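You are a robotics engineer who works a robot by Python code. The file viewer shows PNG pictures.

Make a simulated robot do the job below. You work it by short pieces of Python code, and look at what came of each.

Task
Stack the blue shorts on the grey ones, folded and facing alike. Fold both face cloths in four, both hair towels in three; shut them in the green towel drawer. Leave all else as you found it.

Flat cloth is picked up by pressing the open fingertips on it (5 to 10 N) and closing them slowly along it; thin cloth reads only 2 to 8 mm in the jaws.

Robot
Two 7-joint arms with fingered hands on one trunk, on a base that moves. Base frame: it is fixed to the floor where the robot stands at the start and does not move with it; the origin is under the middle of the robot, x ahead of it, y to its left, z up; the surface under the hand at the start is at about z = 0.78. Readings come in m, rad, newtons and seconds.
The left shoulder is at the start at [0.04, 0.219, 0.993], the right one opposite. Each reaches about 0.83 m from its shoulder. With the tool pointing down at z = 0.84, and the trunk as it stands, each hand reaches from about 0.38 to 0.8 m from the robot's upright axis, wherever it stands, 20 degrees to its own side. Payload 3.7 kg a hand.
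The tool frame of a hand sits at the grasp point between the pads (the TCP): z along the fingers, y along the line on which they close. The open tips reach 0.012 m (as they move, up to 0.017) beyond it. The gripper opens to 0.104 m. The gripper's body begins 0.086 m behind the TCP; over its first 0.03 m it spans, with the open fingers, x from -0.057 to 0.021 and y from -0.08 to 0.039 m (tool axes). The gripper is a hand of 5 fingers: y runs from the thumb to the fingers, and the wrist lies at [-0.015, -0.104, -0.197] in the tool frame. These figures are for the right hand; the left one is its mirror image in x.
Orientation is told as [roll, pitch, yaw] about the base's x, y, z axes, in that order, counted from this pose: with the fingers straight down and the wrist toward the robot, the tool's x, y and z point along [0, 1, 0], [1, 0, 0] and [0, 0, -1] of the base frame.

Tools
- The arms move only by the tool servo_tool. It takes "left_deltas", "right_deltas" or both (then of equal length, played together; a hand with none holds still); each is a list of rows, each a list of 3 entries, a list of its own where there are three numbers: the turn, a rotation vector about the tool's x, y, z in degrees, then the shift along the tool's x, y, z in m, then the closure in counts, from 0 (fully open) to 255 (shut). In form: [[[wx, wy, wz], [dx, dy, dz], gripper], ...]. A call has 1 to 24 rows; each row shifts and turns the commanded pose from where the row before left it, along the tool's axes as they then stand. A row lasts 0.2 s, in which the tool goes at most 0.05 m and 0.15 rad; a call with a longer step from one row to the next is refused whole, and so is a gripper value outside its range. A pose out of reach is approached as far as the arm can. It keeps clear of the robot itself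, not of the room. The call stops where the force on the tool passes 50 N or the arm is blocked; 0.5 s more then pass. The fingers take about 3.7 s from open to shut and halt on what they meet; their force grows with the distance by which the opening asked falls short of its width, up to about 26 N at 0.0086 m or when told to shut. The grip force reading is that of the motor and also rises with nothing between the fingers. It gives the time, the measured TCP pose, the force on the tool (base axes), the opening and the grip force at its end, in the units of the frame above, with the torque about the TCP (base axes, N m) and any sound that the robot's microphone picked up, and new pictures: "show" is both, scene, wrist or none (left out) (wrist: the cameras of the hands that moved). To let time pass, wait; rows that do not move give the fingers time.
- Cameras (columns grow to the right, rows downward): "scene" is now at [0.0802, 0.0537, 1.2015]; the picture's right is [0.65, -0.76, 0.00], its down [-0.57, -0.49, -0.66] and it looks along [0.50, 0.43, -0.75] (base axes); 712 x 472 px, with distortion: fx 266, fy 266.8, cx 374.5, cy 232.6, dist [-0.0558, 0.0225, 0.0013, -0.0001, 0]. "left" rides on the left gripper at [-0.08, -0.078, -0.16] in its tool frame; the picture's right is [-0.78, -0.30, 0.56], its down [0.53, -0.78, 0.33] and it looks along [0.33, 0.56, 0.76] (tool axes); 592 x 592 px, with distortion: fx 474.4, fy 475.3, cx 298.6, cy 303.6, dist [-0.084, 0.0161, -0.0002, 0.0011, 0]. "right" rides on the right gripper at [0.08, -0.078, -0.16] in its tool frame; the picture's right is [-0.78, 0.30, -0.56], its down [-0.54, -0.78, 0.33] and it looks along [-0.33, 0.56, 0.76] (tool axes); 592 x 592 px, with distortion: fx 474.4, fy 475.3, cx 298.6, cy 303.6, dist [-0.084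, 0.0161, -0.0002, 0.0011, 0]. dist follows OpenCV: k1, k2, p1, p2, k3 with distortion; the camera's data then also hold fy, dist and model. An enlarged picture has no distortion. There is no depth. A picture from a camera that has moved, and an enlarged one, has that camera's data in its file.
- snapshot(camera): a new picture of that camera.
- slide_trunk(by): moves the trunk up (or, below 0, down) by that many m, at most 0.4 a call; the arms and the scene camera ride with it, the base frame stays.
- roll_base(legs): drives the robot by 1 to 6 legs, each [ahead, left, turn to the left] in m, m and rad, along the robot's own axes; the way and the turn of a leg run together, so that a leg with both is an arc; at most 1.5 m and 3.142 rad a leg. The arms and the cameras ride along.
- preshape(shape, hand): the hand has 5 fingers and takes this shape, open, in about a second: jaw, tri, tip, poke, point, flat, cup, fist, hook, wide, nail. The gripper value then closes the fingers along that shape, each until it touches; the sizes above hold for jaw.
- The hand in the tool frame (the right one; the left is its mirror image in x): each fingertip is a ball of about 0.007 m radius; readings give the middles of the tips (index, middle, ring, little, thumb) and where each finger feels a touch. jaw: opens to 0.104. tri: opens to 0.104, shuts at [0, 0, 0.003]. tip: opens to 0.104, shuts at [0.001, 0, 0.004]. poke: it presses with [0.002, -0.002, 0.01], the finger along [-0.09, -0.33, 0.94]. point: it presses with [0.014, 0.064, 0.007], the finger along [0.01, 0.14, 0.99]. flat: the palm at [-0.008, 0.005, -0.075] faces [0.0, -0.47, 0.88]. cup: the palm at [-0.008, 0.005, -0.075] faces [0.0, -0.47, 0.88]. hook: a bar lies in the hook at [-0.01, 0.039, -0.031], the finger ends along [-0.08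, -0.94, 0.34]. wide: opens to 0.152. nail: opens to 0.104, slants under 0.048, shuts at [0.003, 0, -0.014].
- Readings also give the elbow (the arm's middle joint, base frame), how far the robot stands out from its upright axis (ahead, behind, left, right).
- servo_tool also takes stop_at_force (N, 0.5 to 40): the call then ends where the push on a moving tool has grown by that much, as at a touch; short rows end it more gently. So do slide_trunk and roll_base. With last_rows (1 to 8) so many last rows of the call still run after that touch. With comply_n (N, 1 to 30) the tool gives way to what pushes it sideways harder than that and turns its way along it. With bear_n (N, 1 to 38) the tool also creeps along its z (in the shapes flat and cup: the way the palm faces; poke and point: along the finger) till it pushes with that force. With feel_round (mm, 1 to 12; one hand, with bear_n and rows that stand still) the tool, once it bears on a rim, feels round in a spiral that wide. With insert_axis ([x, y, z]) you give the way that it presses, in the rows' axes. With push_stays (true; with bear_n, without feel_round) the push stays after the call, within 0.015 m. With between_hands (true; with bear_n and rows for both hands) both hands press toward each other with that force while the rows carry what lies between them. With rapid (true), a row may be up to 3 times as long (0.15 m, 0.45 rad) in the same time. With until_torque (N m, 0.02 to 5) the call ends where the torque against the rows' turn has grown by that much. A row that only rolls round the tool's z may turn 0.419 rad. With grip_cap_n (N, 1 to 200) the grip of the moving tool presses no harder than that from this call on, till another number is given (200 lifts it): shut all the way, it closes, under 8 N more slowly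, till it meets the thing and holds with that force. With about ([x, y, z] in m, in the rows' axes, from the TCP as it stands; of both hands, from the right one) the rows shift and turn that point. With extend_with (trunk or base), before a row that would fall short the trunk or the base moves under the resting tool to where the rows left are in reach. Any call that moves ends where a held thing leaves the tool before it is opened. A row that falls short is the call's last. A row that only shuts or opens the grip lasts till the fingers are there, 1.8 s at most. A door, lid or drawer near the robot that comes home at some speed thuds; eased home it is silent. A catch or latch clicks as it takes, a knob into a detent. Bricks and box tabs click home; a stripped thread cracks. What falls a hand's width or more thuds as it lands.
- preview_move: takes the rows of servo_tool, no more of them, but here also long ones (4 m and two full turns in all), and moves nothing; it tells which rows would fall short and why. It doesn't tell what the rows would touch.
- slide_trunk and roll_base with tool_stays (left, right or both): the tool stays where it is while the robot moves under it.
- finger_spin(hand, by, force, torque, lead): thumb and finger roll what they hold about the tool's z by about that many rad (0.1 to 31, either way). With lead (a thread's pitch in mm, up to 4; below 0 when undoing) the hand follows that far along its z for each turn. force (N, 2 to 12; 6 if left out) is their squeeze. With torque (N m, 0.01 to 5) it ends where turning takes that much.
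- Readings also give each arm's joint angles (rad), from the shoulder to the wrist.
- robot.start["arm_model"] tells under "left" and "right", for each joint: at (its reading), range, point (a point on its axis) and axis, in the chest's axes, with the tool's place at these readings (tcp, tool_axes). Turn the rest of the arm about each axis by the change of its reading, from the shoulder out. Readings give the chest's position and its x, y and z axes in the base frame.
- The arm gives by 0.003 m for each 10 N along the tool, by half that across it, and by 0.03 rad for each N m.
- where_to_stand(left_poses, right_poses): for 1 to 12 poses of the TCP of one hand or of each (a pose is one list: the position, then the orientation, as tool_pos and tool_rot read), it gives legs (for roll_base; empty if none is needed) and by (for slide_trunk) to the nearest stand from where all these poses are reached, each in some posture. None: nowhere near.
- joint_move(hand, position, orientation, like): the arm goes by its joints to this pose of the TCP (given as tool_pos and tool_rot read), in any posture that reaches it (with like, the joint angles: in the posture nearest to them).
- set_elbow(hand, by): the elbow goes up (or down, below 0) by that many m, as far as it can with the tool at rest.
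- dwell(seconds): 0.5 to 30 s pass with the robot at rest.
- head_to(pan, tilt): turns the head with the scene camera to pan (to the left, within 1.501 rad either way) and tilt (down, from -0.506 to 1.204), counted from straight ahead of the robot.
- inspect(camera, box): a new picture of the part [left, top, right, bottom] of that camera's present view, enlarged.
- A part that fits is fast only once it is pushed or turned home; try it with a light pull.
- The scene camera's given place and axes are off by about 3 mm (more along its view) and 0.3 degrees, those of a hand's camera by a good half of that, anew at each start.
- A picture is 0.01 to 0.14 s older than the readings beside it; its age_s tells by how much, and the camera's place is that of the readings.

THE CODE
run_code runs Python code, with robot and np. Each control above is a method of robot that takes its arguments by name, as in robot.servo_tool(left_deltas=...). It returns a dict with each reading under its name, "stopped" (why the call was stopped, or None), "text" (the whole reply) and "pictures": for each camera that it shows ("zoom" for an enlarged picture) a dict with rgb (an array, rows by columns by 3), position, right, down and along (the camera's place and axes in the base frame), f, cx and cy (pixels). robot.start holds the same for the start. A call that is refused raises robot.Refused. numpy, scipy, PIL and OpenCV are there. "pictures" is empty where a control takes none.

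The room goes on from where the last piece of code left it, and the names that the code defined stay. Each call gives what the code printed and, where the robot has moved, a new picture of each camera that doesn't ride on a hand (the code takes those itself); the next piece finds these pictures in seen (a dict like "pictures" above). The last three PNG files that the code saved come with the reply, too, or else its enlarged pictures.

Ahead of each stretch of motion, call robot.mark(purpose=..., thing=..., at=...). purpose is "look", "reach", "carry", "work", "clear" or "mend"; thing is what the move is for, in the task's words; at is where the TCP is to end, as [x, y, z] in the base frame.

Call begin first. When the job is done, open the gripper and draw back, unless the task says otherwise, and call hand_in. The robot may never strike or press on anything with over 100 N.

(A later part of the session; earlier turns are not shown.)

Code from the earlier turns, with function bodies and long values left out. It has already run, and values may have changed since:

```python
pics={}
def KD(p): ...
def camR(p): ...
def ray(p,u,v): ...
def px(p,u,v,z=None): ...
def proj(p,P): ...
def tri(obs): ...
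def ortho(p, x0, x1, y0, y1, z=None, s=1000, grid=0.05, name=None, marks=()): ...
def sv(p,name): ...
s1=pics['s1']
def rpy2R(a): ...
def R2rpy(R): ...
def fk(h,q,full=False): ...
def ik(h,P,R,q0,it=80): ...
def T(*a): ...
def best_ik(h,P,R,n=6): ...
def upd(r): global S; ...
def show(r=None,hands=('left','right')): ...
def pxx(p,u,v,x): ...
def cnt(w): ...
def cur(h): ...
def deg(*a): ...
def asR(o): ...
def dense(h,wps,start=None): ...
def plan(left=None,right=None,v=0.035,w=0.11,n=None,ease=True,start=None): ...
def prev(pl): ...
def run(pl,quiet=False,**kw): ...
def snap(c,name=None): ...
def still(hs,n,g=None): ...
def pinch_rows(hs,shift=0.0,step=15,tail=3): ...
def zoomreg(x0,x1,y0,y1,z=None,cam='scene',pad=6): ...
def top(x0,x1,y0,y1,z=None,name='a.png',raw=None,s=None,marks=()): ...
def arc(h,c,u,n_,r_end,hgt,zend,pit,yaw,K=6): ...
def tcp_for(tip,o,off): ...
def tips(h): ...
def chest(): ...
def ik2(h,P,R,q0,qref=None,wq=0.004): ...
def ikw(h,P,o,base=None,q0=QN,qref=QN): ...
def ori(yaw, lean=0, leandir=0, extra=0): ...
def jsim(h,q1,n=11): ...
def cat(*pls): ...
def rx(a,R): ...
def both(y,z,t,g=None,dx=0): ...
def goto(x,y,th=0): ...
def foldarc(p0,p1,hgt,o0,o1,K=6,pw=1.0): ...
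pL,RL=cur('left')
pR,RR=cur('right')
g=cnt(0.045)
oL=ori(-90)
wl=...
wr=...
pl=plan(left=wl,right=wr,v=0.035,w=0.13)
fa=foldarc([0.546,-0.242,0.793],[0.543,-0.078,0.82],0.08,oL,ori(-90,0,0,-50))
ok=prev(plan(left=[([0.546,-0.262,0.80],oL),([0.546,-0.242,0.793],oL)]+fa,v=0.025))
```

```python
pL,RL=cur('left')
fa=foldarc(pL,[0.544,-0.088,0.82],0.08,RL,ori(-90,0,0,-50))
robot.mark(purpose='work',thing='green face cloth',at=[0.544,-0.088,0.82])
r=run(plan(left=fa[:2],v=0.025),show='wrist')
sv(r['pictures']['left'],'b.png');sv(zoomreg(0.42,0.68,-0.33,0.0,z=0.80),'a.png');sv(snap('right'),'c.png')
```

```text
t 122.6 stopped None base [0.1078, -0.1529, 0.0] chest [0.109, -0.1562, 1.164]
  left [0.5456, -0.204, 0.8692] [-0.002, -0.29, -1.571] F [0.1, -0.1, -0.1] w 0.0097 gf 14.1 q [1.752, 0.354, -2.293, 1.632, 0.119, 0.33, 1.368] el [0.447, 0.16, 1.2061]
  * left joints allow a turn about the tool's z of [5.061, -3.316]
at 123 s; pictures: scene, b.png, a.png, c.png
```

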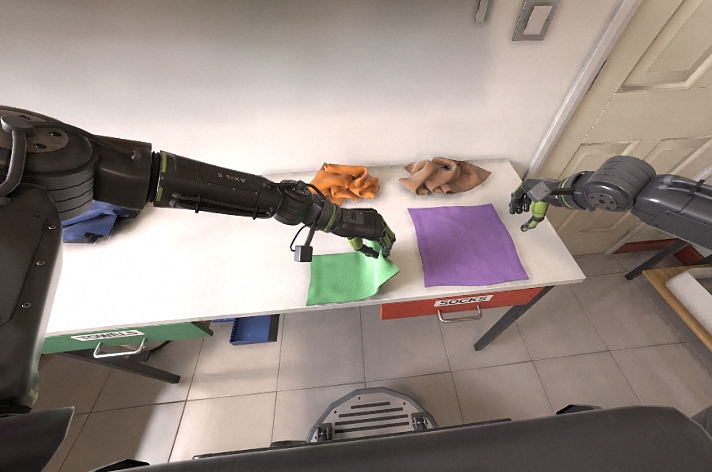

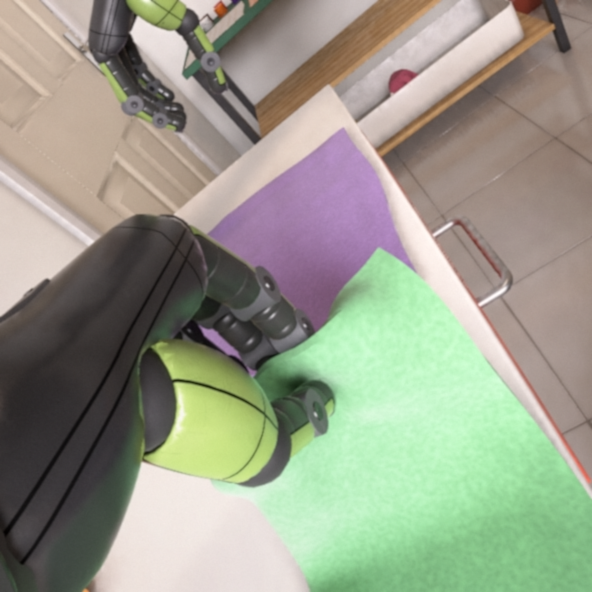

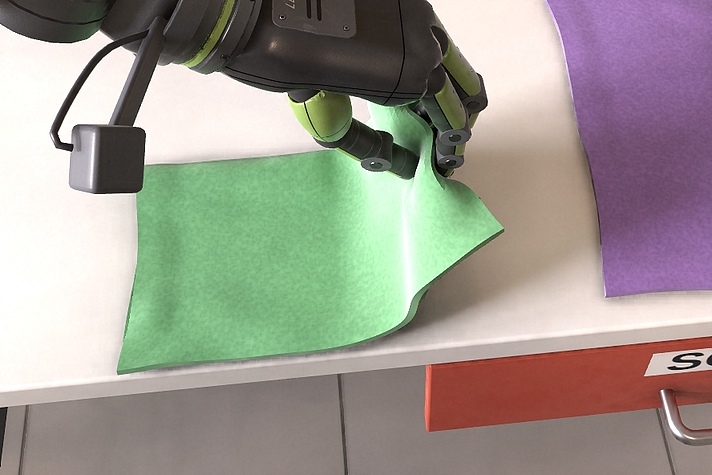

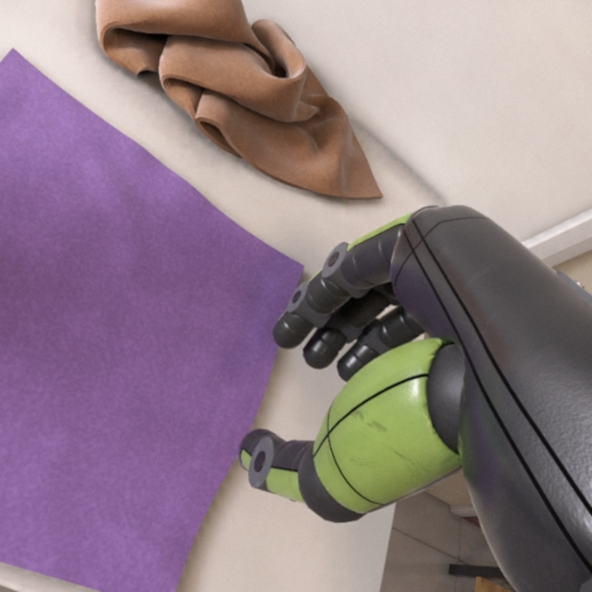

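```python
r=run(plan(left=fa[2:],v=0.025),show='wrist')
sv(r['pictures']['left'],'b.png');p=top(0.42,0.72,-0.27,0.03,z=0.795,raw='c.png')
```

```text
t 124.7 stopped None base [0.1078, -0.1529, 0.0] chest [0.1089, -0.1557, 1.164]
  left [0.5444, -0.088, 0.8199] [0.002, -0.871, -1.576] F [0.0, -0.1, 0.2] w 0.009 gf 14.4 q [1.133, 0.724, -1.894, 1.292, 0.232, 1.012, 0.794] el [0.371, 0.26, 1.0529]
  * left joints allow a turn about the tool's z of [4.189, -4.014]
at 125 s; pictures: scene, b.png, a.png, c.png
```

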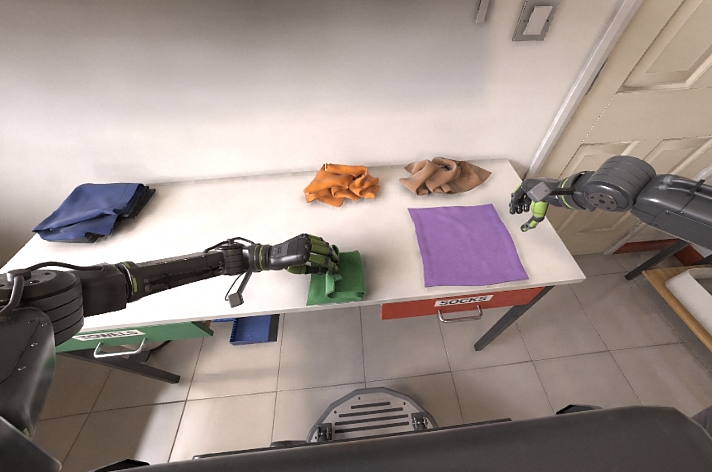

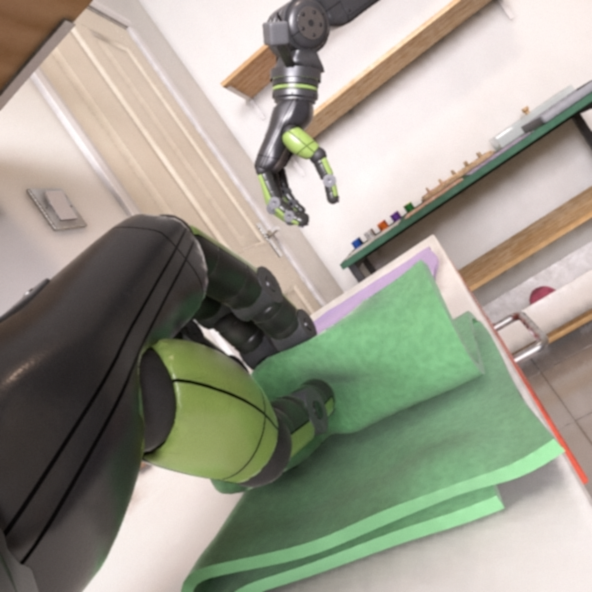

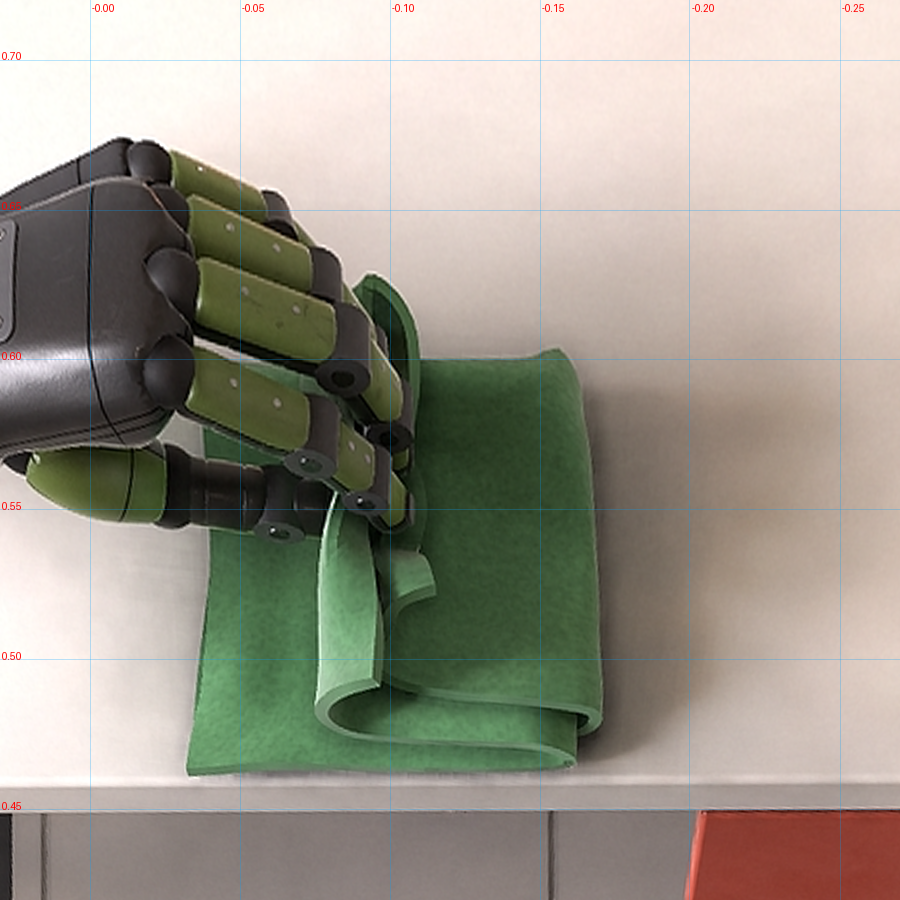

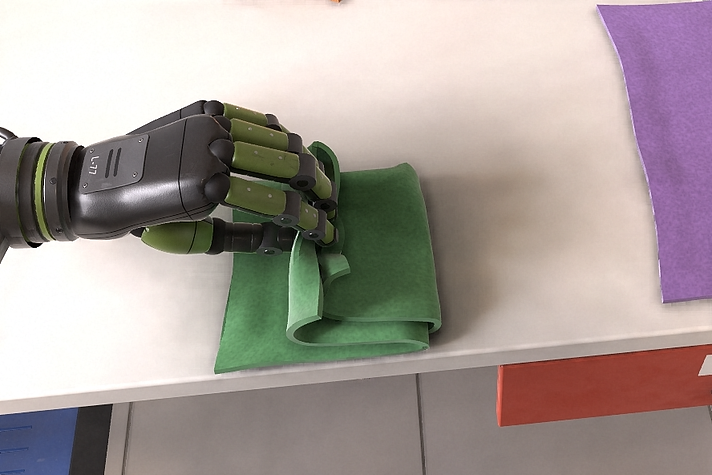

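```python
pL,RL=cur('left')
robot.mark(purpose='clear',thing='green face cloth',at=[0.544,-0.062,0.825])
r=run(plan(left=[(pL+[0,0.010,0.0],None,255),(pL+[0,0.026,0.006],None,cnt(0.032))],n=8,ease=False),show='wrist')
sv(r['pictures']['left'],'b.png');p=top(0.42,0.72,-0.27,0.03,z=0.795,raw='c.png');print(tips('left'))
```

```text
t 126.8 stopped None base [0.1078, -0.1529, 0.0] chest [0.1088, -0.1555, 1.164]
  left [0.5449, -0.0619, 0.8257] [0.0, -0.868, -1.574] F [0.1, -0.3, 0.0] w 0.0312 gf 0.0 q [1.148, 0.775, -1.899, 1.286, 0.213, 1.063, 0.813] el [0.3641, 0.273, 1.06]
  * left joints allow a turn about the tool's z of [6.283, -1.222]
[[ 0.539 -0.08   0.84 ]
 [ 0.556 -0.08   0.841]
 [ 0.572 -0.077  0.844]
 [ 0.588 -0.069  0.852]
 [ 0.545 -0.048  0.805]]
at 127 s; pictures: scene, b.png, a.png, c.png
```

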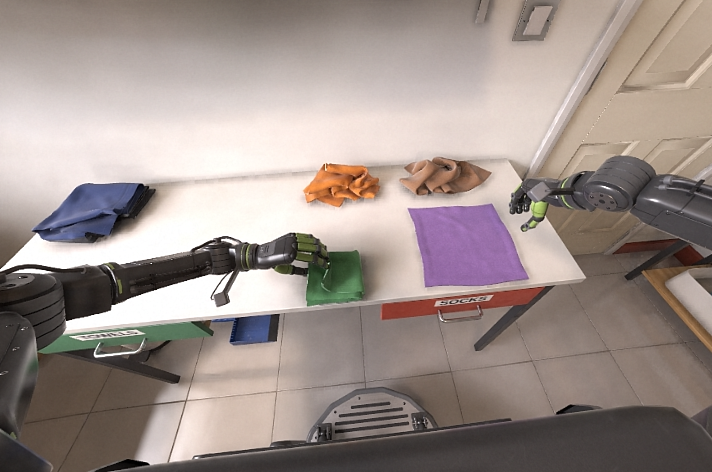

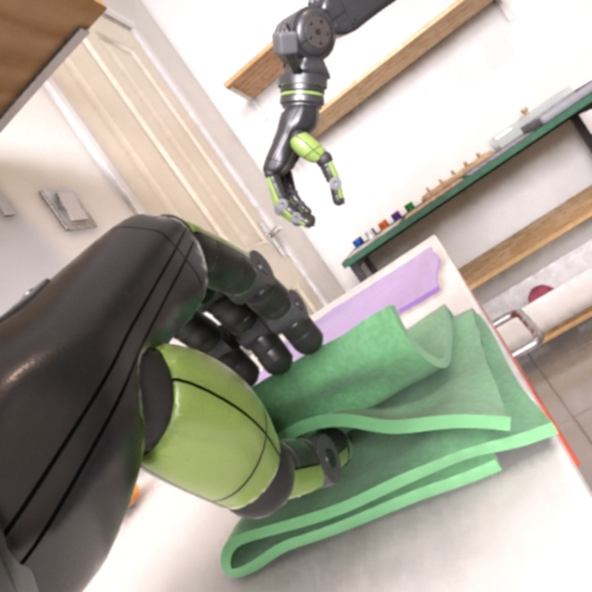

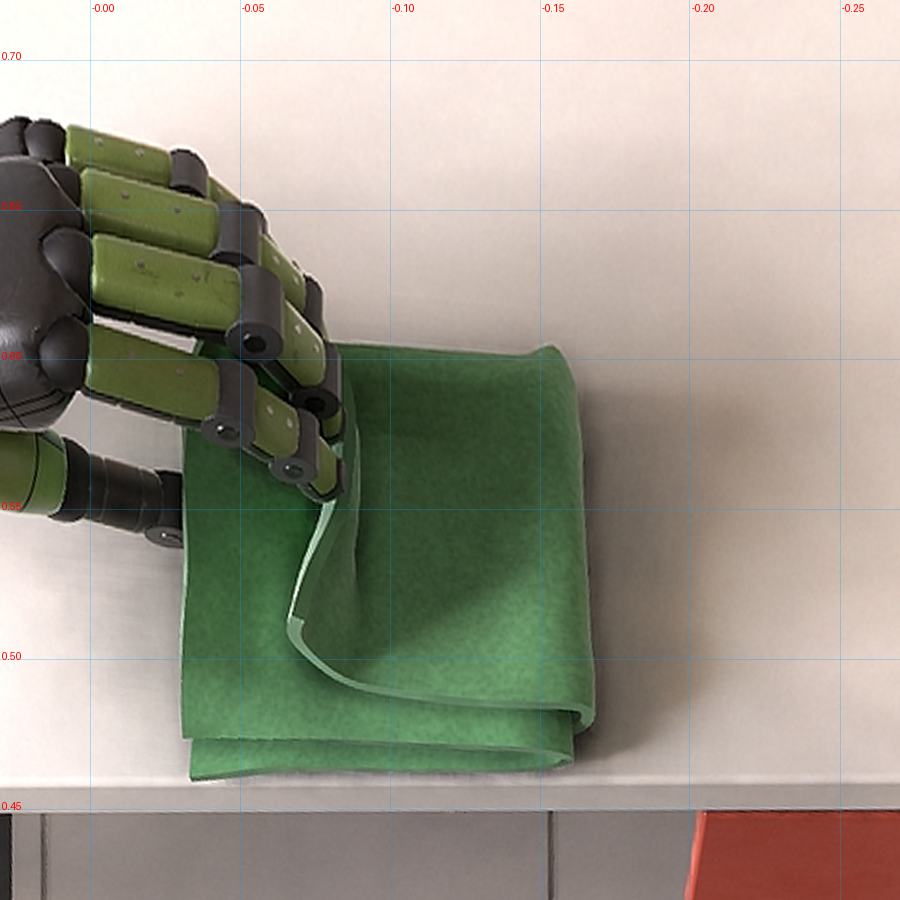

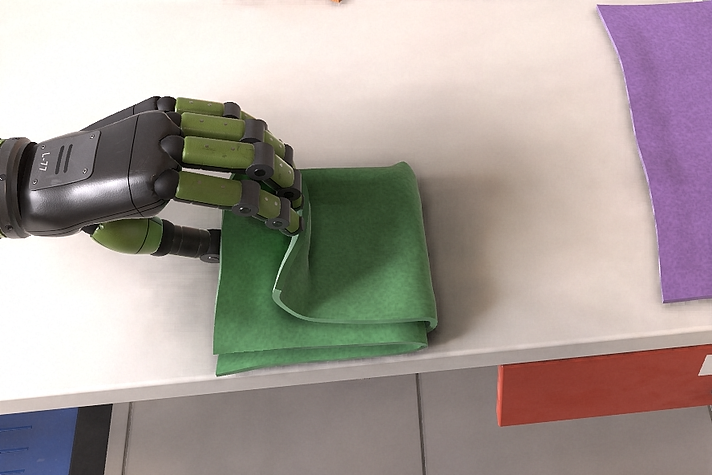

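```python
pL,RL=cur('left')
robot.mark(purpose='clear',thing='green face cloth',at=[0.544,0.0,0.82])
r=run(plan(left=[(pL+[0,0.03,-0.005],ori(-90,0,0,-42)),(pL+[0,0.062,-0.005],ori(-90,0,0,-35))],v=0.018),show='wrist')
sv(r['pictures']['left'],'b.png');p=top(0.42,0.72,-0.27,0.03,z=0.795,raw='c.png');print(tips('left'))
```

```text
t 128.2 stopped None base [0.1078, -0.1529, 0.0] chest [0.1087, -0.1551, 1.165]
  left [0.5447, 0.0001, 0.8202] [0.004, -0.616, -1.574] F [0.1, -0.1, 0.0] w 0.0315 gf 0.2 q [1.335, 0.888, -2.053, 1.377, 0.052, 0.963, 0.946] el [0.353, 0.2989, 1.1059]
  * left joints allow a turn about the tool's z of [6.283, -3.84]
[[ 0.539 -0.021  0.83 ]
 [ 0.556 -0.021  0.83 ]
 [ 0.572 -0.019  0.834]
 [ 0.587 -0.013  0.845]
 [ 0.545  0.019  0.804]]
at 128 s; pictures: scene, b.png, a.png, c.png
```

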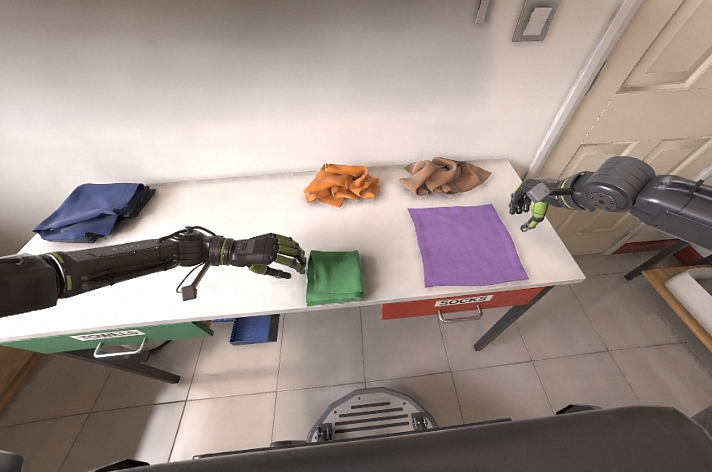

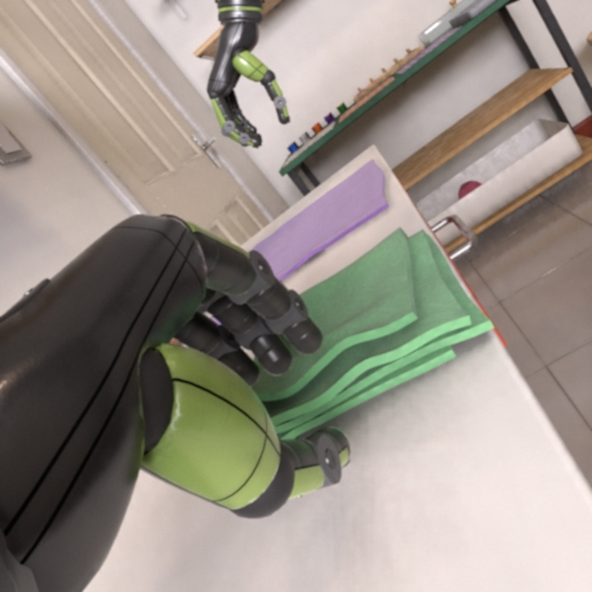

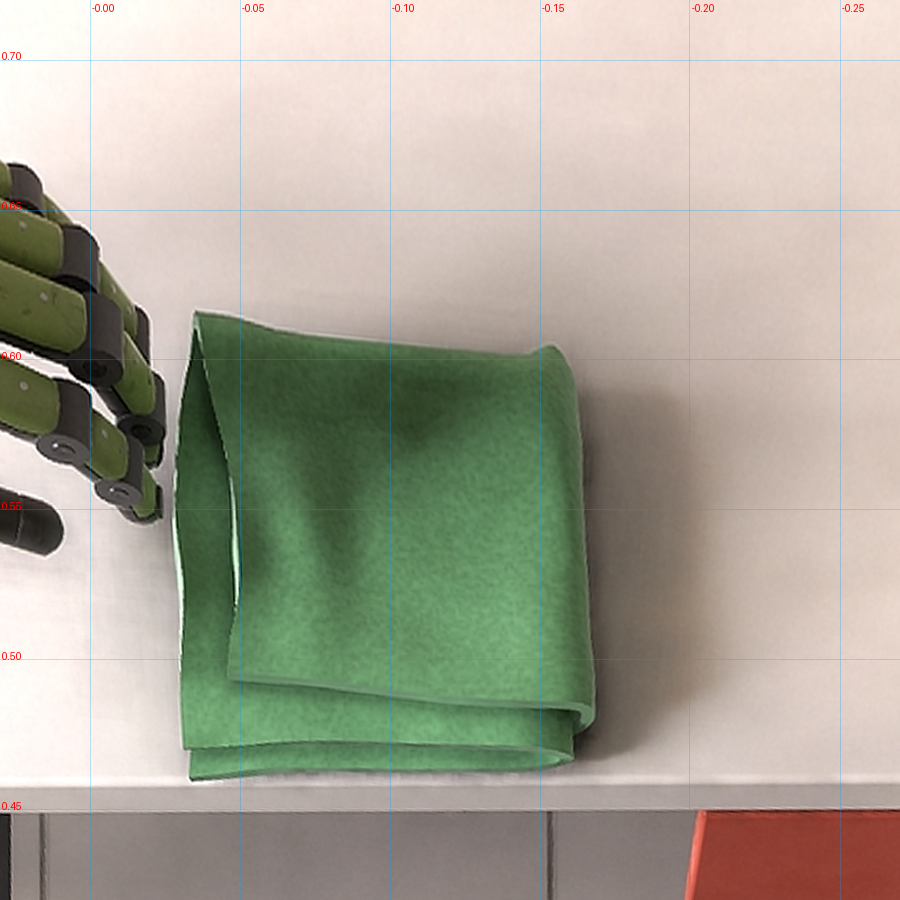

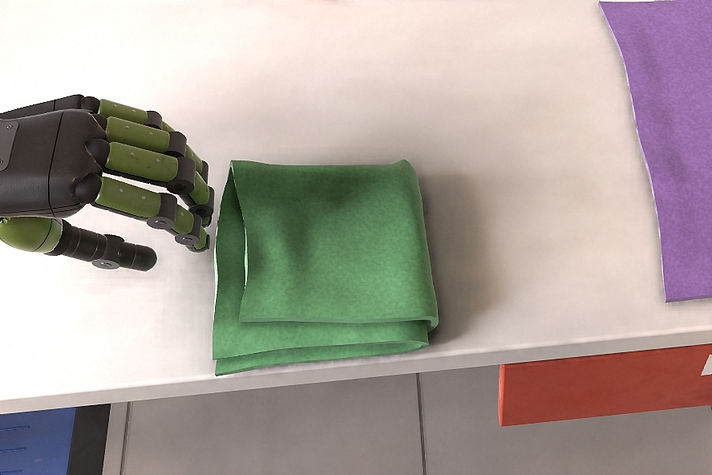

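```python
print('shelf leg',px(s1,537,222,0),'shelf top',[px(s1,586,107,z) for z in(0.7,0.8,0.9)],[px(s1,712,133,z) for z in(0.8,)])
qL,e,el=ikw('left',[0.70,-0.02,0.88],[0,0,0]);print(qL,e,el)
jsim('left',qL)
```

```text
shelf leg [ 0.783 -1.735  0.   ] shelf top [array([ 0.955, -1.993,  0.7  ]), array([ 0.786, -1.609,  0.8  ]), array([ 0.617, -1.226,  0.9  ])] [array([ 0.354, -1.721,  0.8  ])]
[ 0.774  0.304 -0.598  1.566  0.324 -1.502  0.569] 6.0417162331699496e-05 [0.374 0.146 0.959]
0.0 tcp [ 0.544 -0.002  0.821] wrist [0.559 0.197 0.923] elbow [0.354 0.297 1.108] cam [0.464 0.155 0.907]
0.1 tcp [ 0.601 -0.043  0.831] wrist [0.573 0.154 0.933] elbow [0.365 0.283 1.094] cam [0.488 0.097 0.906]
0.2 tcp [ 0.653 -0.076  0.849] wrist [0.583 0.113 0.946] elbow [0.374 0.269 1.081] cam [0.512 0.043 0.912]
0.3 tcp [ 0.697 -0.097  0.87 ] wrist [0.589 0.076 0.962] elbow [0.381 0.254 1.066] cam [ 0.534 -0.005  0.925]
0.4 tcp [ 0.733 -0.106  0.891] wrist [0.593 0.045 0.979] elbow [0.385 0.239 1.051] cam [ 0.555 -0.046  0.942]
0.5 tcp [ 0.758 -0.104  0.907] wrist [0.595 0.019 0.998] elbow [0.388 0.224 1.036] cam [ 0.573 -0.078  0.963]
0.6 tcp [ 0.772 -0.092  0.916] wrist [0.596 0.    1.017] elbow [0.389 0.209 1.02 ] cam [ 0.59  -0.1    0.984]
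0.7 tcp [ 0.774 -0.075  0.916] wrist [ 0.596 -0.012  1.036] elbow [0.388 0.193 1.004] cam [ 0.604 -0.112  1.004]
0.8 tcp [ 0.762 -0.055  0.908] wrist [ 0.596 -0.016  1.053] elbow [0.385 0.178 0.989] cam [ 0.614 -0.115  1.02 ]
0.9 tcp [ 0.737 -0.036  0.895] wrist [ 0.596 -0.014  1.067] elbow [0.38  0.162 0.974] cam [ 0.62  -0.11   1.033]
1.0 tcp [ 0.7  -0.02  0.88] wrist [ 0.596 -0.005  1.077] elbow [0.374 0.146 0.959] cam [ 0.622 -0.1    1.04 ]
at 128 s; pictures: none, as the robot has not moved
```

```python
pL,RL=cur('left');g=cnt(0.036)
robot.mark(purpose='reach',thing='purple face cloth',at=[0.70,-0.32,0.88])
r=run(plan(left=[(pL+[0.01,0.015,0.06],ori(-85,0,0,-25),g)],right=[([0.64,-0.42,0.89],[0,0,0],g)],v=0.04),quiet=True)
r=upd(robot.joint_move(hand='left',position=[0.70,-0.01,0.88],orientation=[0,0,0],like=qL.tolist()));show(r)
r=goto(0.108,-0.452)
p=top(0.44,1.0,-0.74,-0.2,z=0.782,raw='b.png');pics['tan0']=p
```

```text
t 133.4 stopped None base [0.1078, -0.1529, 0.0] chest [0.1096, -0.1556, 1.1647]
  left [0.6997, -0.0104, 0.8802] [0.002, 0.0, 0.001] F [0.3, 0.1, -0.1] w 0.0348 gf 0.1 q [0.763, 0.312, -0.574, 1.583, 0.321, -1.513, 0.55] el [0.3701, 0.151, 0.9562]
  right [0.6399, -0.4203, 0.8895] [0.0, 0.002, 0.0] F [0.2, 0.0, -0.5] w 0.035 gf 0.0 q [1.262, 1.025, -1.424, 1.854, 0.862, -1.089, 0.97] el [0.3199, -0.6351, 1.1131]
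t 136.1 stopped None base [0.1067, -0.4531, -0.001] chest [0.1095, -0.4554, 1.1645]
  left [0.6996, -0.3104, 0.88] [0.003, -0.002, 0.001] F [0.3, -0.1, 0.0] w 0.0348 gf 0.0 q [0.763, 0.312, -0.576, 1.581, 0.321, -1.511, 0.552] el [0.3699, -0.1479, 0.956]
  right [0.6395, -0.7209, 0.889] [0.0, 0.002, 0.0] F [0.4, -0.1, -0.5] w 0.035 gf 0.0 q [1.262, 1.026, -1.424, 1.854, 0.862, -1.089, 0.97] el [0.3189, -0.9341, 1.113]
at 136 s; pictures: scene, a.png, b.png
```

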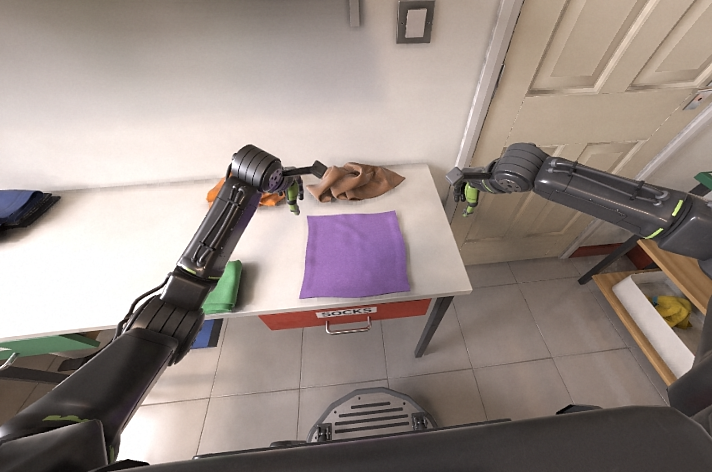

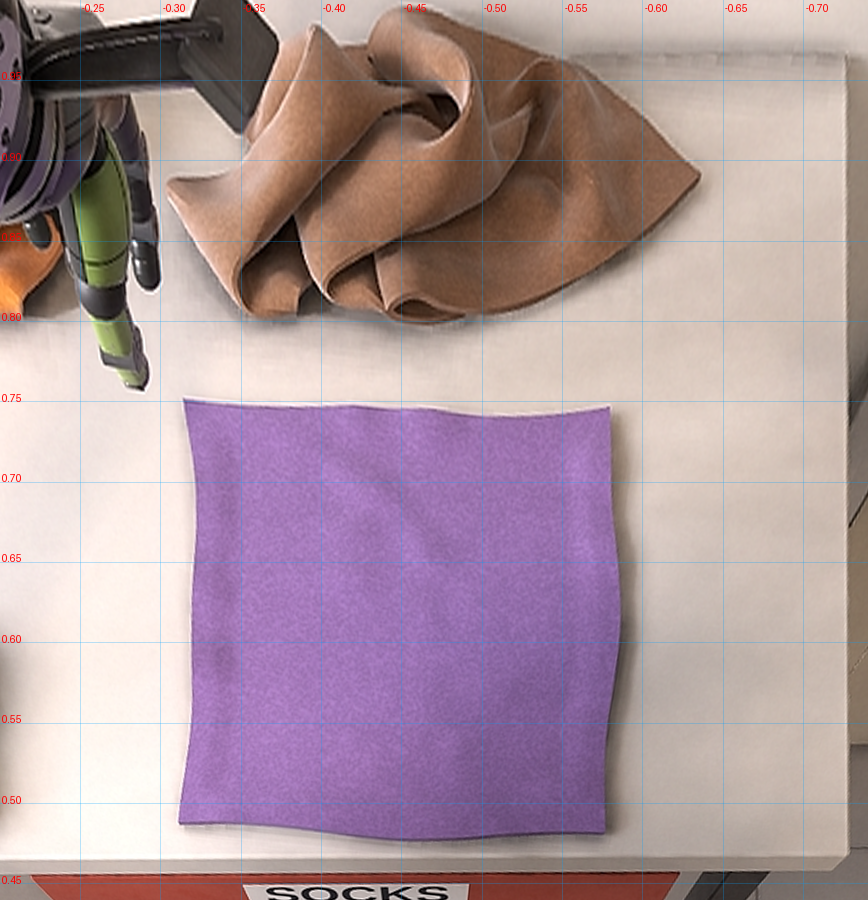

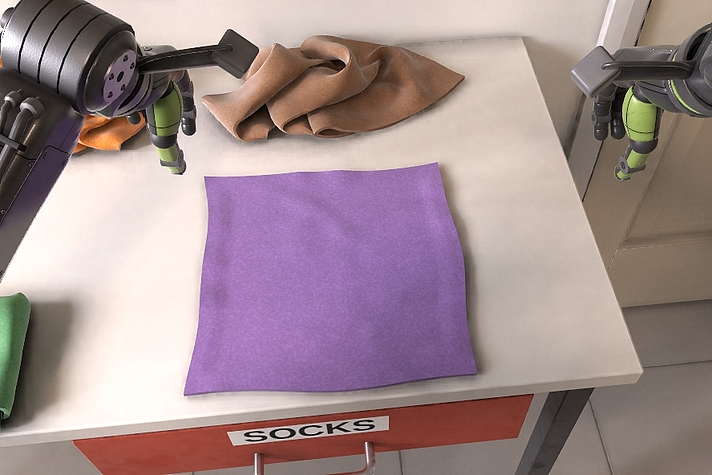

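```python
robot.mark(purpose='reach',thing='purple face cloth',at=[0.731,-0.335,0.812])
r=run(plan(left=[([0.722,-0.325,0.85],[0,0,0]),([0.731,-0.335,0.812],[0,0,0])],right=[([0.70,-0.60,0.85],[0,0,0]),([0.719,-0.555,0.812],[0,0,0])]),show='wrist')
Lp,Rp=r['pictures']['left'],r['pictures']['right']
ortho(Lp,0.66,0.80,-0.42,-0.28,z=0.782,s=4000,grid=0.01,name='a.png',marks=tips('left'));ortho(Rp,0.66,0.80,-0.62,-0.48,z=0.782,s=4000,grid=0.01,name='b.png',marks=tips('right'))
pics['tanL']=Lp;pics['tanR']=Rp
```

```text
t 138.1 stopped None base [0.1067, -0.4531, -0.001] chest [0.1101, -0.4541, 1.1646]
  left [0.7307, -0.3346, 0.8115] [0.002, 0.0, 0.001] F [0.3, -0.2, 0.1] w 0.0348 gf 0.0 q [0.756, 0.213, -0.628, 1.314, 0.241, -1.285, 0.553] el [0.373, -0.179, 0.9489]
  right [0.7185, -0.5536, 0.8126] [-0.003, 0.0, 0.0] F [0.4, -0.3, -0.1] w 0.035 gf 0.0 q [1.192, 0.431, -1.473, 1.354, 0.67, -1.087, 1.108] el [0.4218, -0.7881, 1.0571]
  * left joints allow a turn about the tool's z of [1.396, -1.396]
  * right joints allow a turn about the tool's z of [1.396, -1.571]
at 138 s; pictures: scene, a.png, b.png
```

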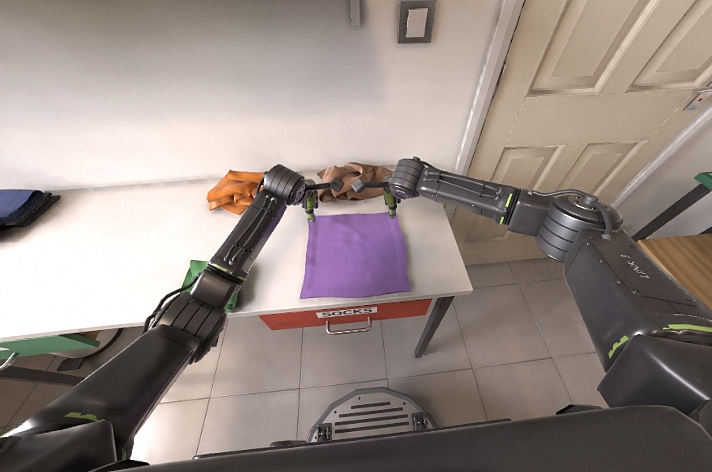

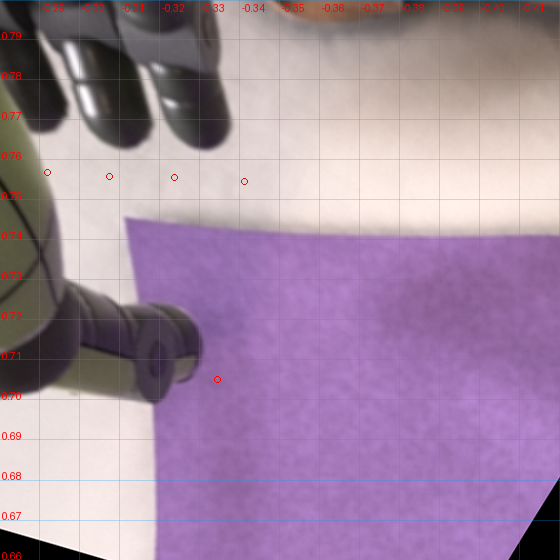

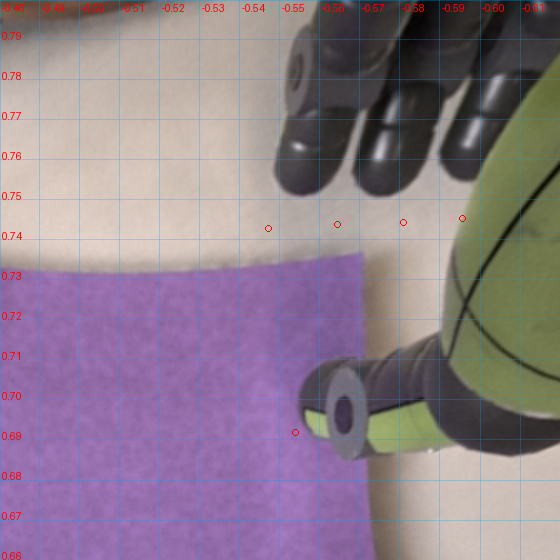

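```python
robot.mark(purpose='reach',thing='purple face cloth',at=[0.727,-0.335,0.792])
r=run(plan(left=[([0.727,-0.335,0.796],[0,0,0])],right=[([0.719,-0.553,0.796],[0,0,0])],v=0.015),quiet=True)
robot.mark(purpose='work',thing='purple face cloth',at=[0.707,-0.335,0.79])
r=run(cat(still(['left','right'],7),pinch_rows(['left','right'],-0.02,step=13)),bear_n=6,grip_cap_n=12,show='wrist')
sv(r['pictures']['left'],'b.png');sv(r['pictures']['right'],'c.png')
p=top(0.44,0.80,-0.63,-0.27,z=0.782);print(r['left_fingertips'],r['right_fingertips'])
```

```text
t 143.7 stopped None base [0.1067, -0.4531, -0.001] chest [0.1085, -0.4537, 1.1645]
  left [0.7085, -0.3348, 0.7859] [-0.007, -0.005, 0.002] F [1.6, -0.3, 7.0] w 0.0147 gf 12.3 q [0.667, 0.234, -0.632, 1.379, 0.211, -1.255, 0.583] el [0.3521, -0.173, 0.931]
  right [0.7006, -0.5518, 0.7868] [0.0, -0.007, 0.0] F [2.4, 0.0, 6.2] w 0.0147 gf 11.9 q [1.127, 0.445, -1.478, 1.395, 0.59, -1.077, 1.166] el [0.4131, -0.7921, 1.04]
  * left_mean force [1.64, -0.21, 6.58]
  * left_touch [[-0.0103, 0.014, 0.0119], None, None, None, None]
  * right_mean force [2.38, 0.16, 6.24]
  * right_touch [None, [-0.0071, 0.0117, 0.0116], None, None, None]
  * left joints allow a turn about the tool's z of [1.571, -1.571]
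  * right joints allow a turn about the tool's z of [1.571, -1.571]
[[-0.0062, 0.013, 0.0028], [0.0101, 0.0141, 0.0027], [0.0266, 0.0104, 0.0004], [0.0432, 0.0121, -0.0117], [-0.0023, -0.0053, 0.0004]] [[0.0058, 0.0119, 0.0032], [-0.011, 0.0143, 0.0034], [-0.0276, 0.0088, 0.0005], [-0.043, 0.0105, -0.0125], [0.0034, -0.0047, -0.0003]]
at 144 s; pictures: scene, b.png, c.png, a.png
```

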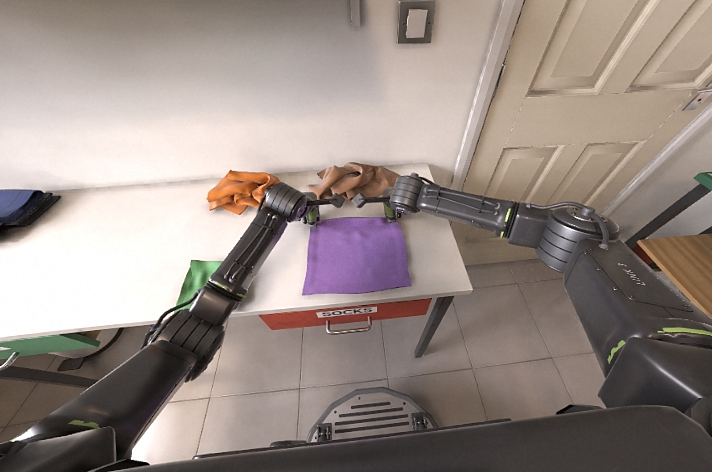

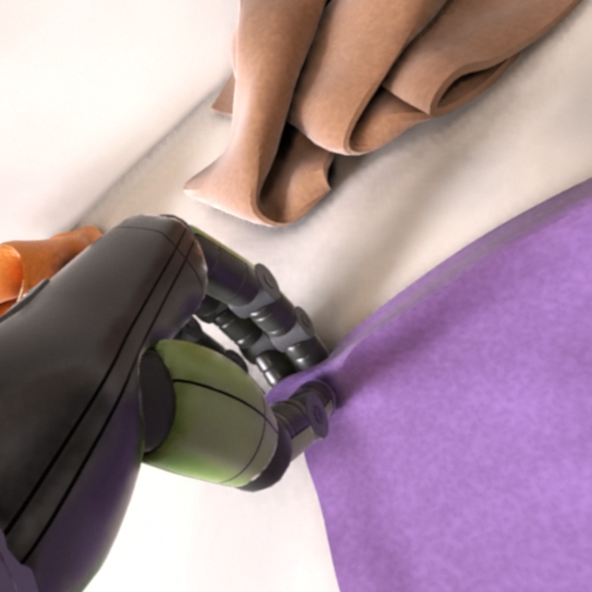

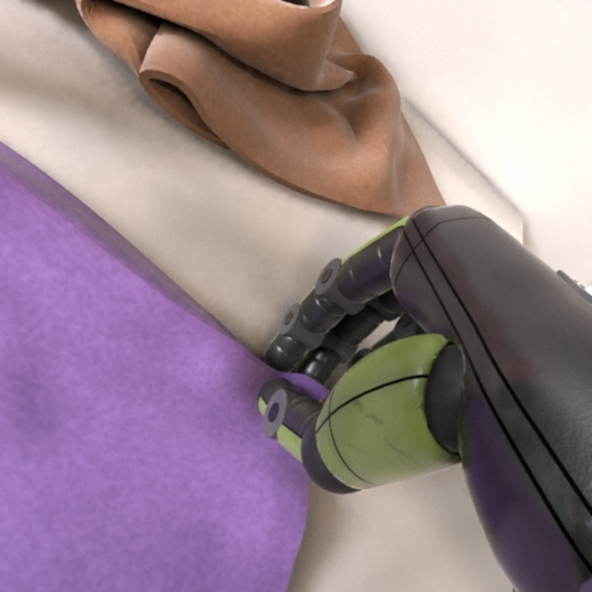

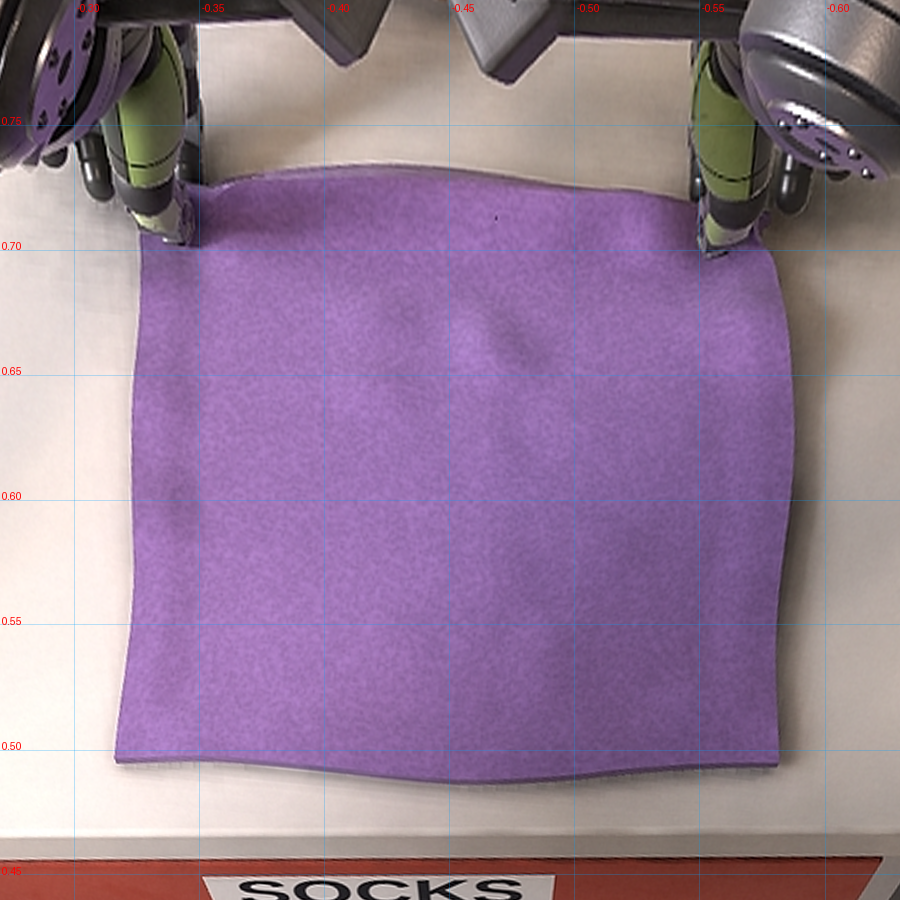

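```python
pL,RL=cur('left');pR,RR=cur('right')
AL=foldarc(pL,[0.544,-0.333,0.808],0.08,RL,[0,-50,0]);AR=foldarc(pR,[0.541,-0.551,0.808],0.08,RR,[0,-50,0])
pl=plan(left=AL,right=AR,v=0.023)
if prev(pl):
    robot.mark(purpose='work',thing='purple face cloth',at=[0.544,-0.333,0.808])
    r=run(pl,show='wrist')
    sv(r['pictures']['left'],'b.png');sv(r['pictures']['right'],'c.png');p=top(0.42,0.72,-0.63,-0.27,z=0.787)
```

```text
13 rows: every row is in reach
left fingertips at the last pose, as now bent (base frame): [[0.554, -0.339, 0.813], [0.554, -0.323, 0.814], [0.549, -0.306, 0.813], [0.542, -0.29, 0.822], [0.54, -0.335, 0.801]]
right fingertips at the last pose, as now bent (base frame): [[0.55, -0.545, 0.812], [0.552, -0.562, 0.813], [0.546, -0.578, 0.811], [0.538, -0.594, 0.821], [0.537, -0.548, 0.801]]
t 147.4 stopped None base [0.1067, -0.4531, -0.001] chest [0.1069, -0.4536, 1.1644]
  left [0.5436, -0.3324, 0.8055] [0.009, -0.866, -0.01] F [0.3, -0.2, 0.0] w 0.008 gf 12.1 q [-0.154, 0.443, -0.712, 1.986, -1.264, -0.794, 1.506] el [0.1172, -0.11, 0.8739]
  right [0.54, -0.5521, 0.8046] [0.005, -0.866, -0.003] F [0.1, -0.7, -0.2] w 0.008 gf 12.5 q [0.724, 0.618, -1.826, 1.963, -0.909, -1.588, 1.888] el [0.321, -0.841, 0.9599]
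  * left joints allow a turn about the tool's z of [5.236, -1.222]
  * right joints allow a turn about the tool's z of [2.443, -5.236]
at 148 s; pictures: scene, b.png, c.png, a.png
```

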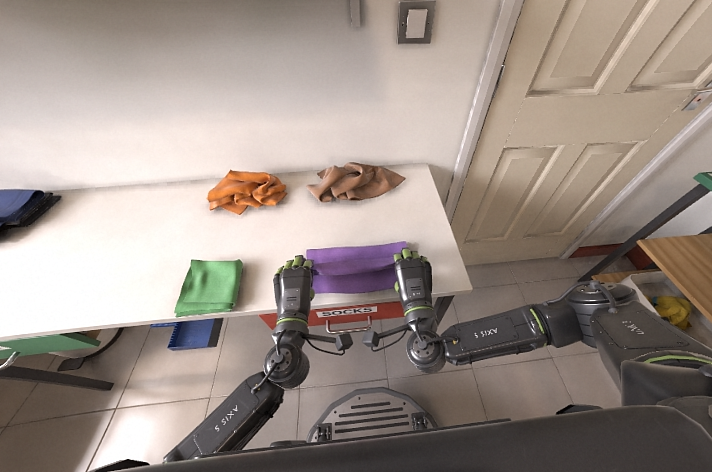

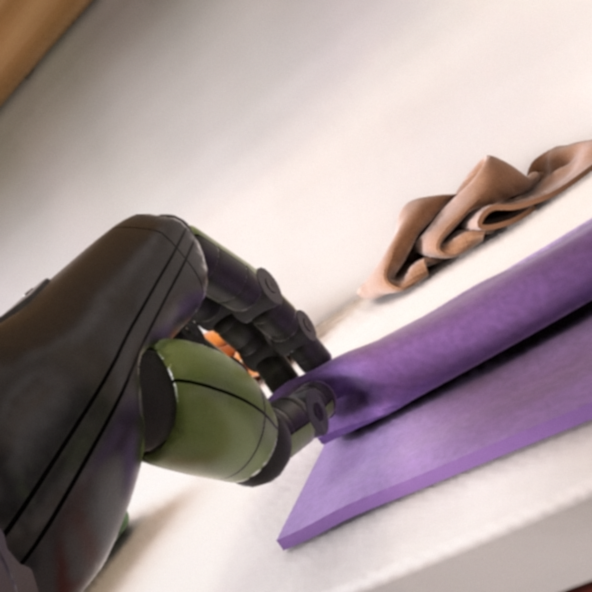

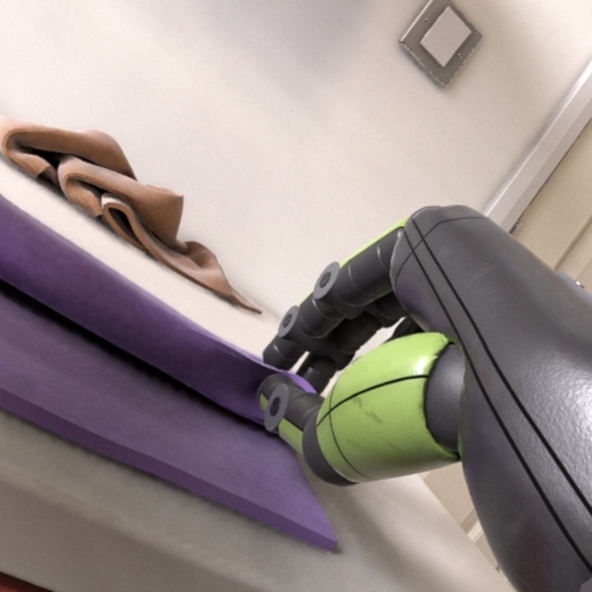

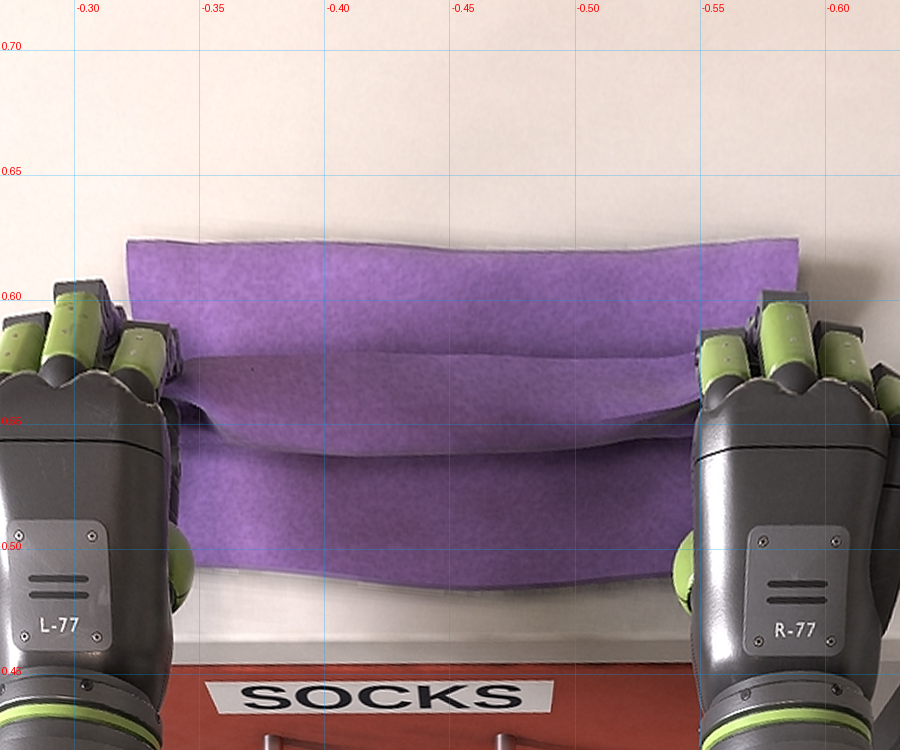

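```python
pL,RL=cur('left');pR,RR=cur('right');g=cnt(0.028)
robot.mark(purpose='clear',thing='purple face cloth',at=[0.527,-0.333,0.813])
r=run(plan(left=[(pL+[-0.016,0,0.008],None,g)],right=[(pR+[-0.016,0,0.008],None,g)],n=6,ease=False),show='wrist')
sv(r['pictures']['left'],'b.png');sv(r['pictures']['right'],'c.png');p=top(0.42,0.72,-0.63,-0.27,z=0.787);print(tips('left'),tips('right'))
```

```text
t 149.3 stopped None base [0.1067, -0.4531, -0.001] chest [0.1066, -0.4536, 1.1644]
  left [0.527, -0.3327, 0.8135] [0.009, -0.866, -0.012] F [0.5, -0.1, -0.2] w 0.028 gf 0.1 q [-0.197, 0.457, -0.717, 2.044, -1.274, -0.813, 1.485] el [0.105, -0.106, 0.877]
  right [0.5239, -0.5517, 0.8129] [0.003, -0.866, -0.002] F [0.0, -0.9, 0.2] w 0.0285 gf 0.2 q [0.705, 0.628, -1.831, 2.021, -0.934, -1.625, 1.854] el [0.316, -0.8439, 0.9581]
  * left joints allow a turn about the tool's z of [5.236, -1.222]
  * right joints allow a turn about the tool's z of [2.443, -5.236]
[[ 0.543 -0.339  0.827]
 [ 0.544 -0.322  0.827]
 [ 0.541 -0.306  0.831]
 [ 0.533 -0.29   0.839]
 [ 0.515 -0.333  0.795]] [[ 0.541 -0.545  0.827]
 [ 0.541 -0.563  0.826]
 [ 0.538 -0.578  0.83 ]
 [ 0.531 -0.594  0.839]
 [ 0.512 -0.553  0.794]]
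at 149 s; pictures: scene, b.png, c.png, a.png
```

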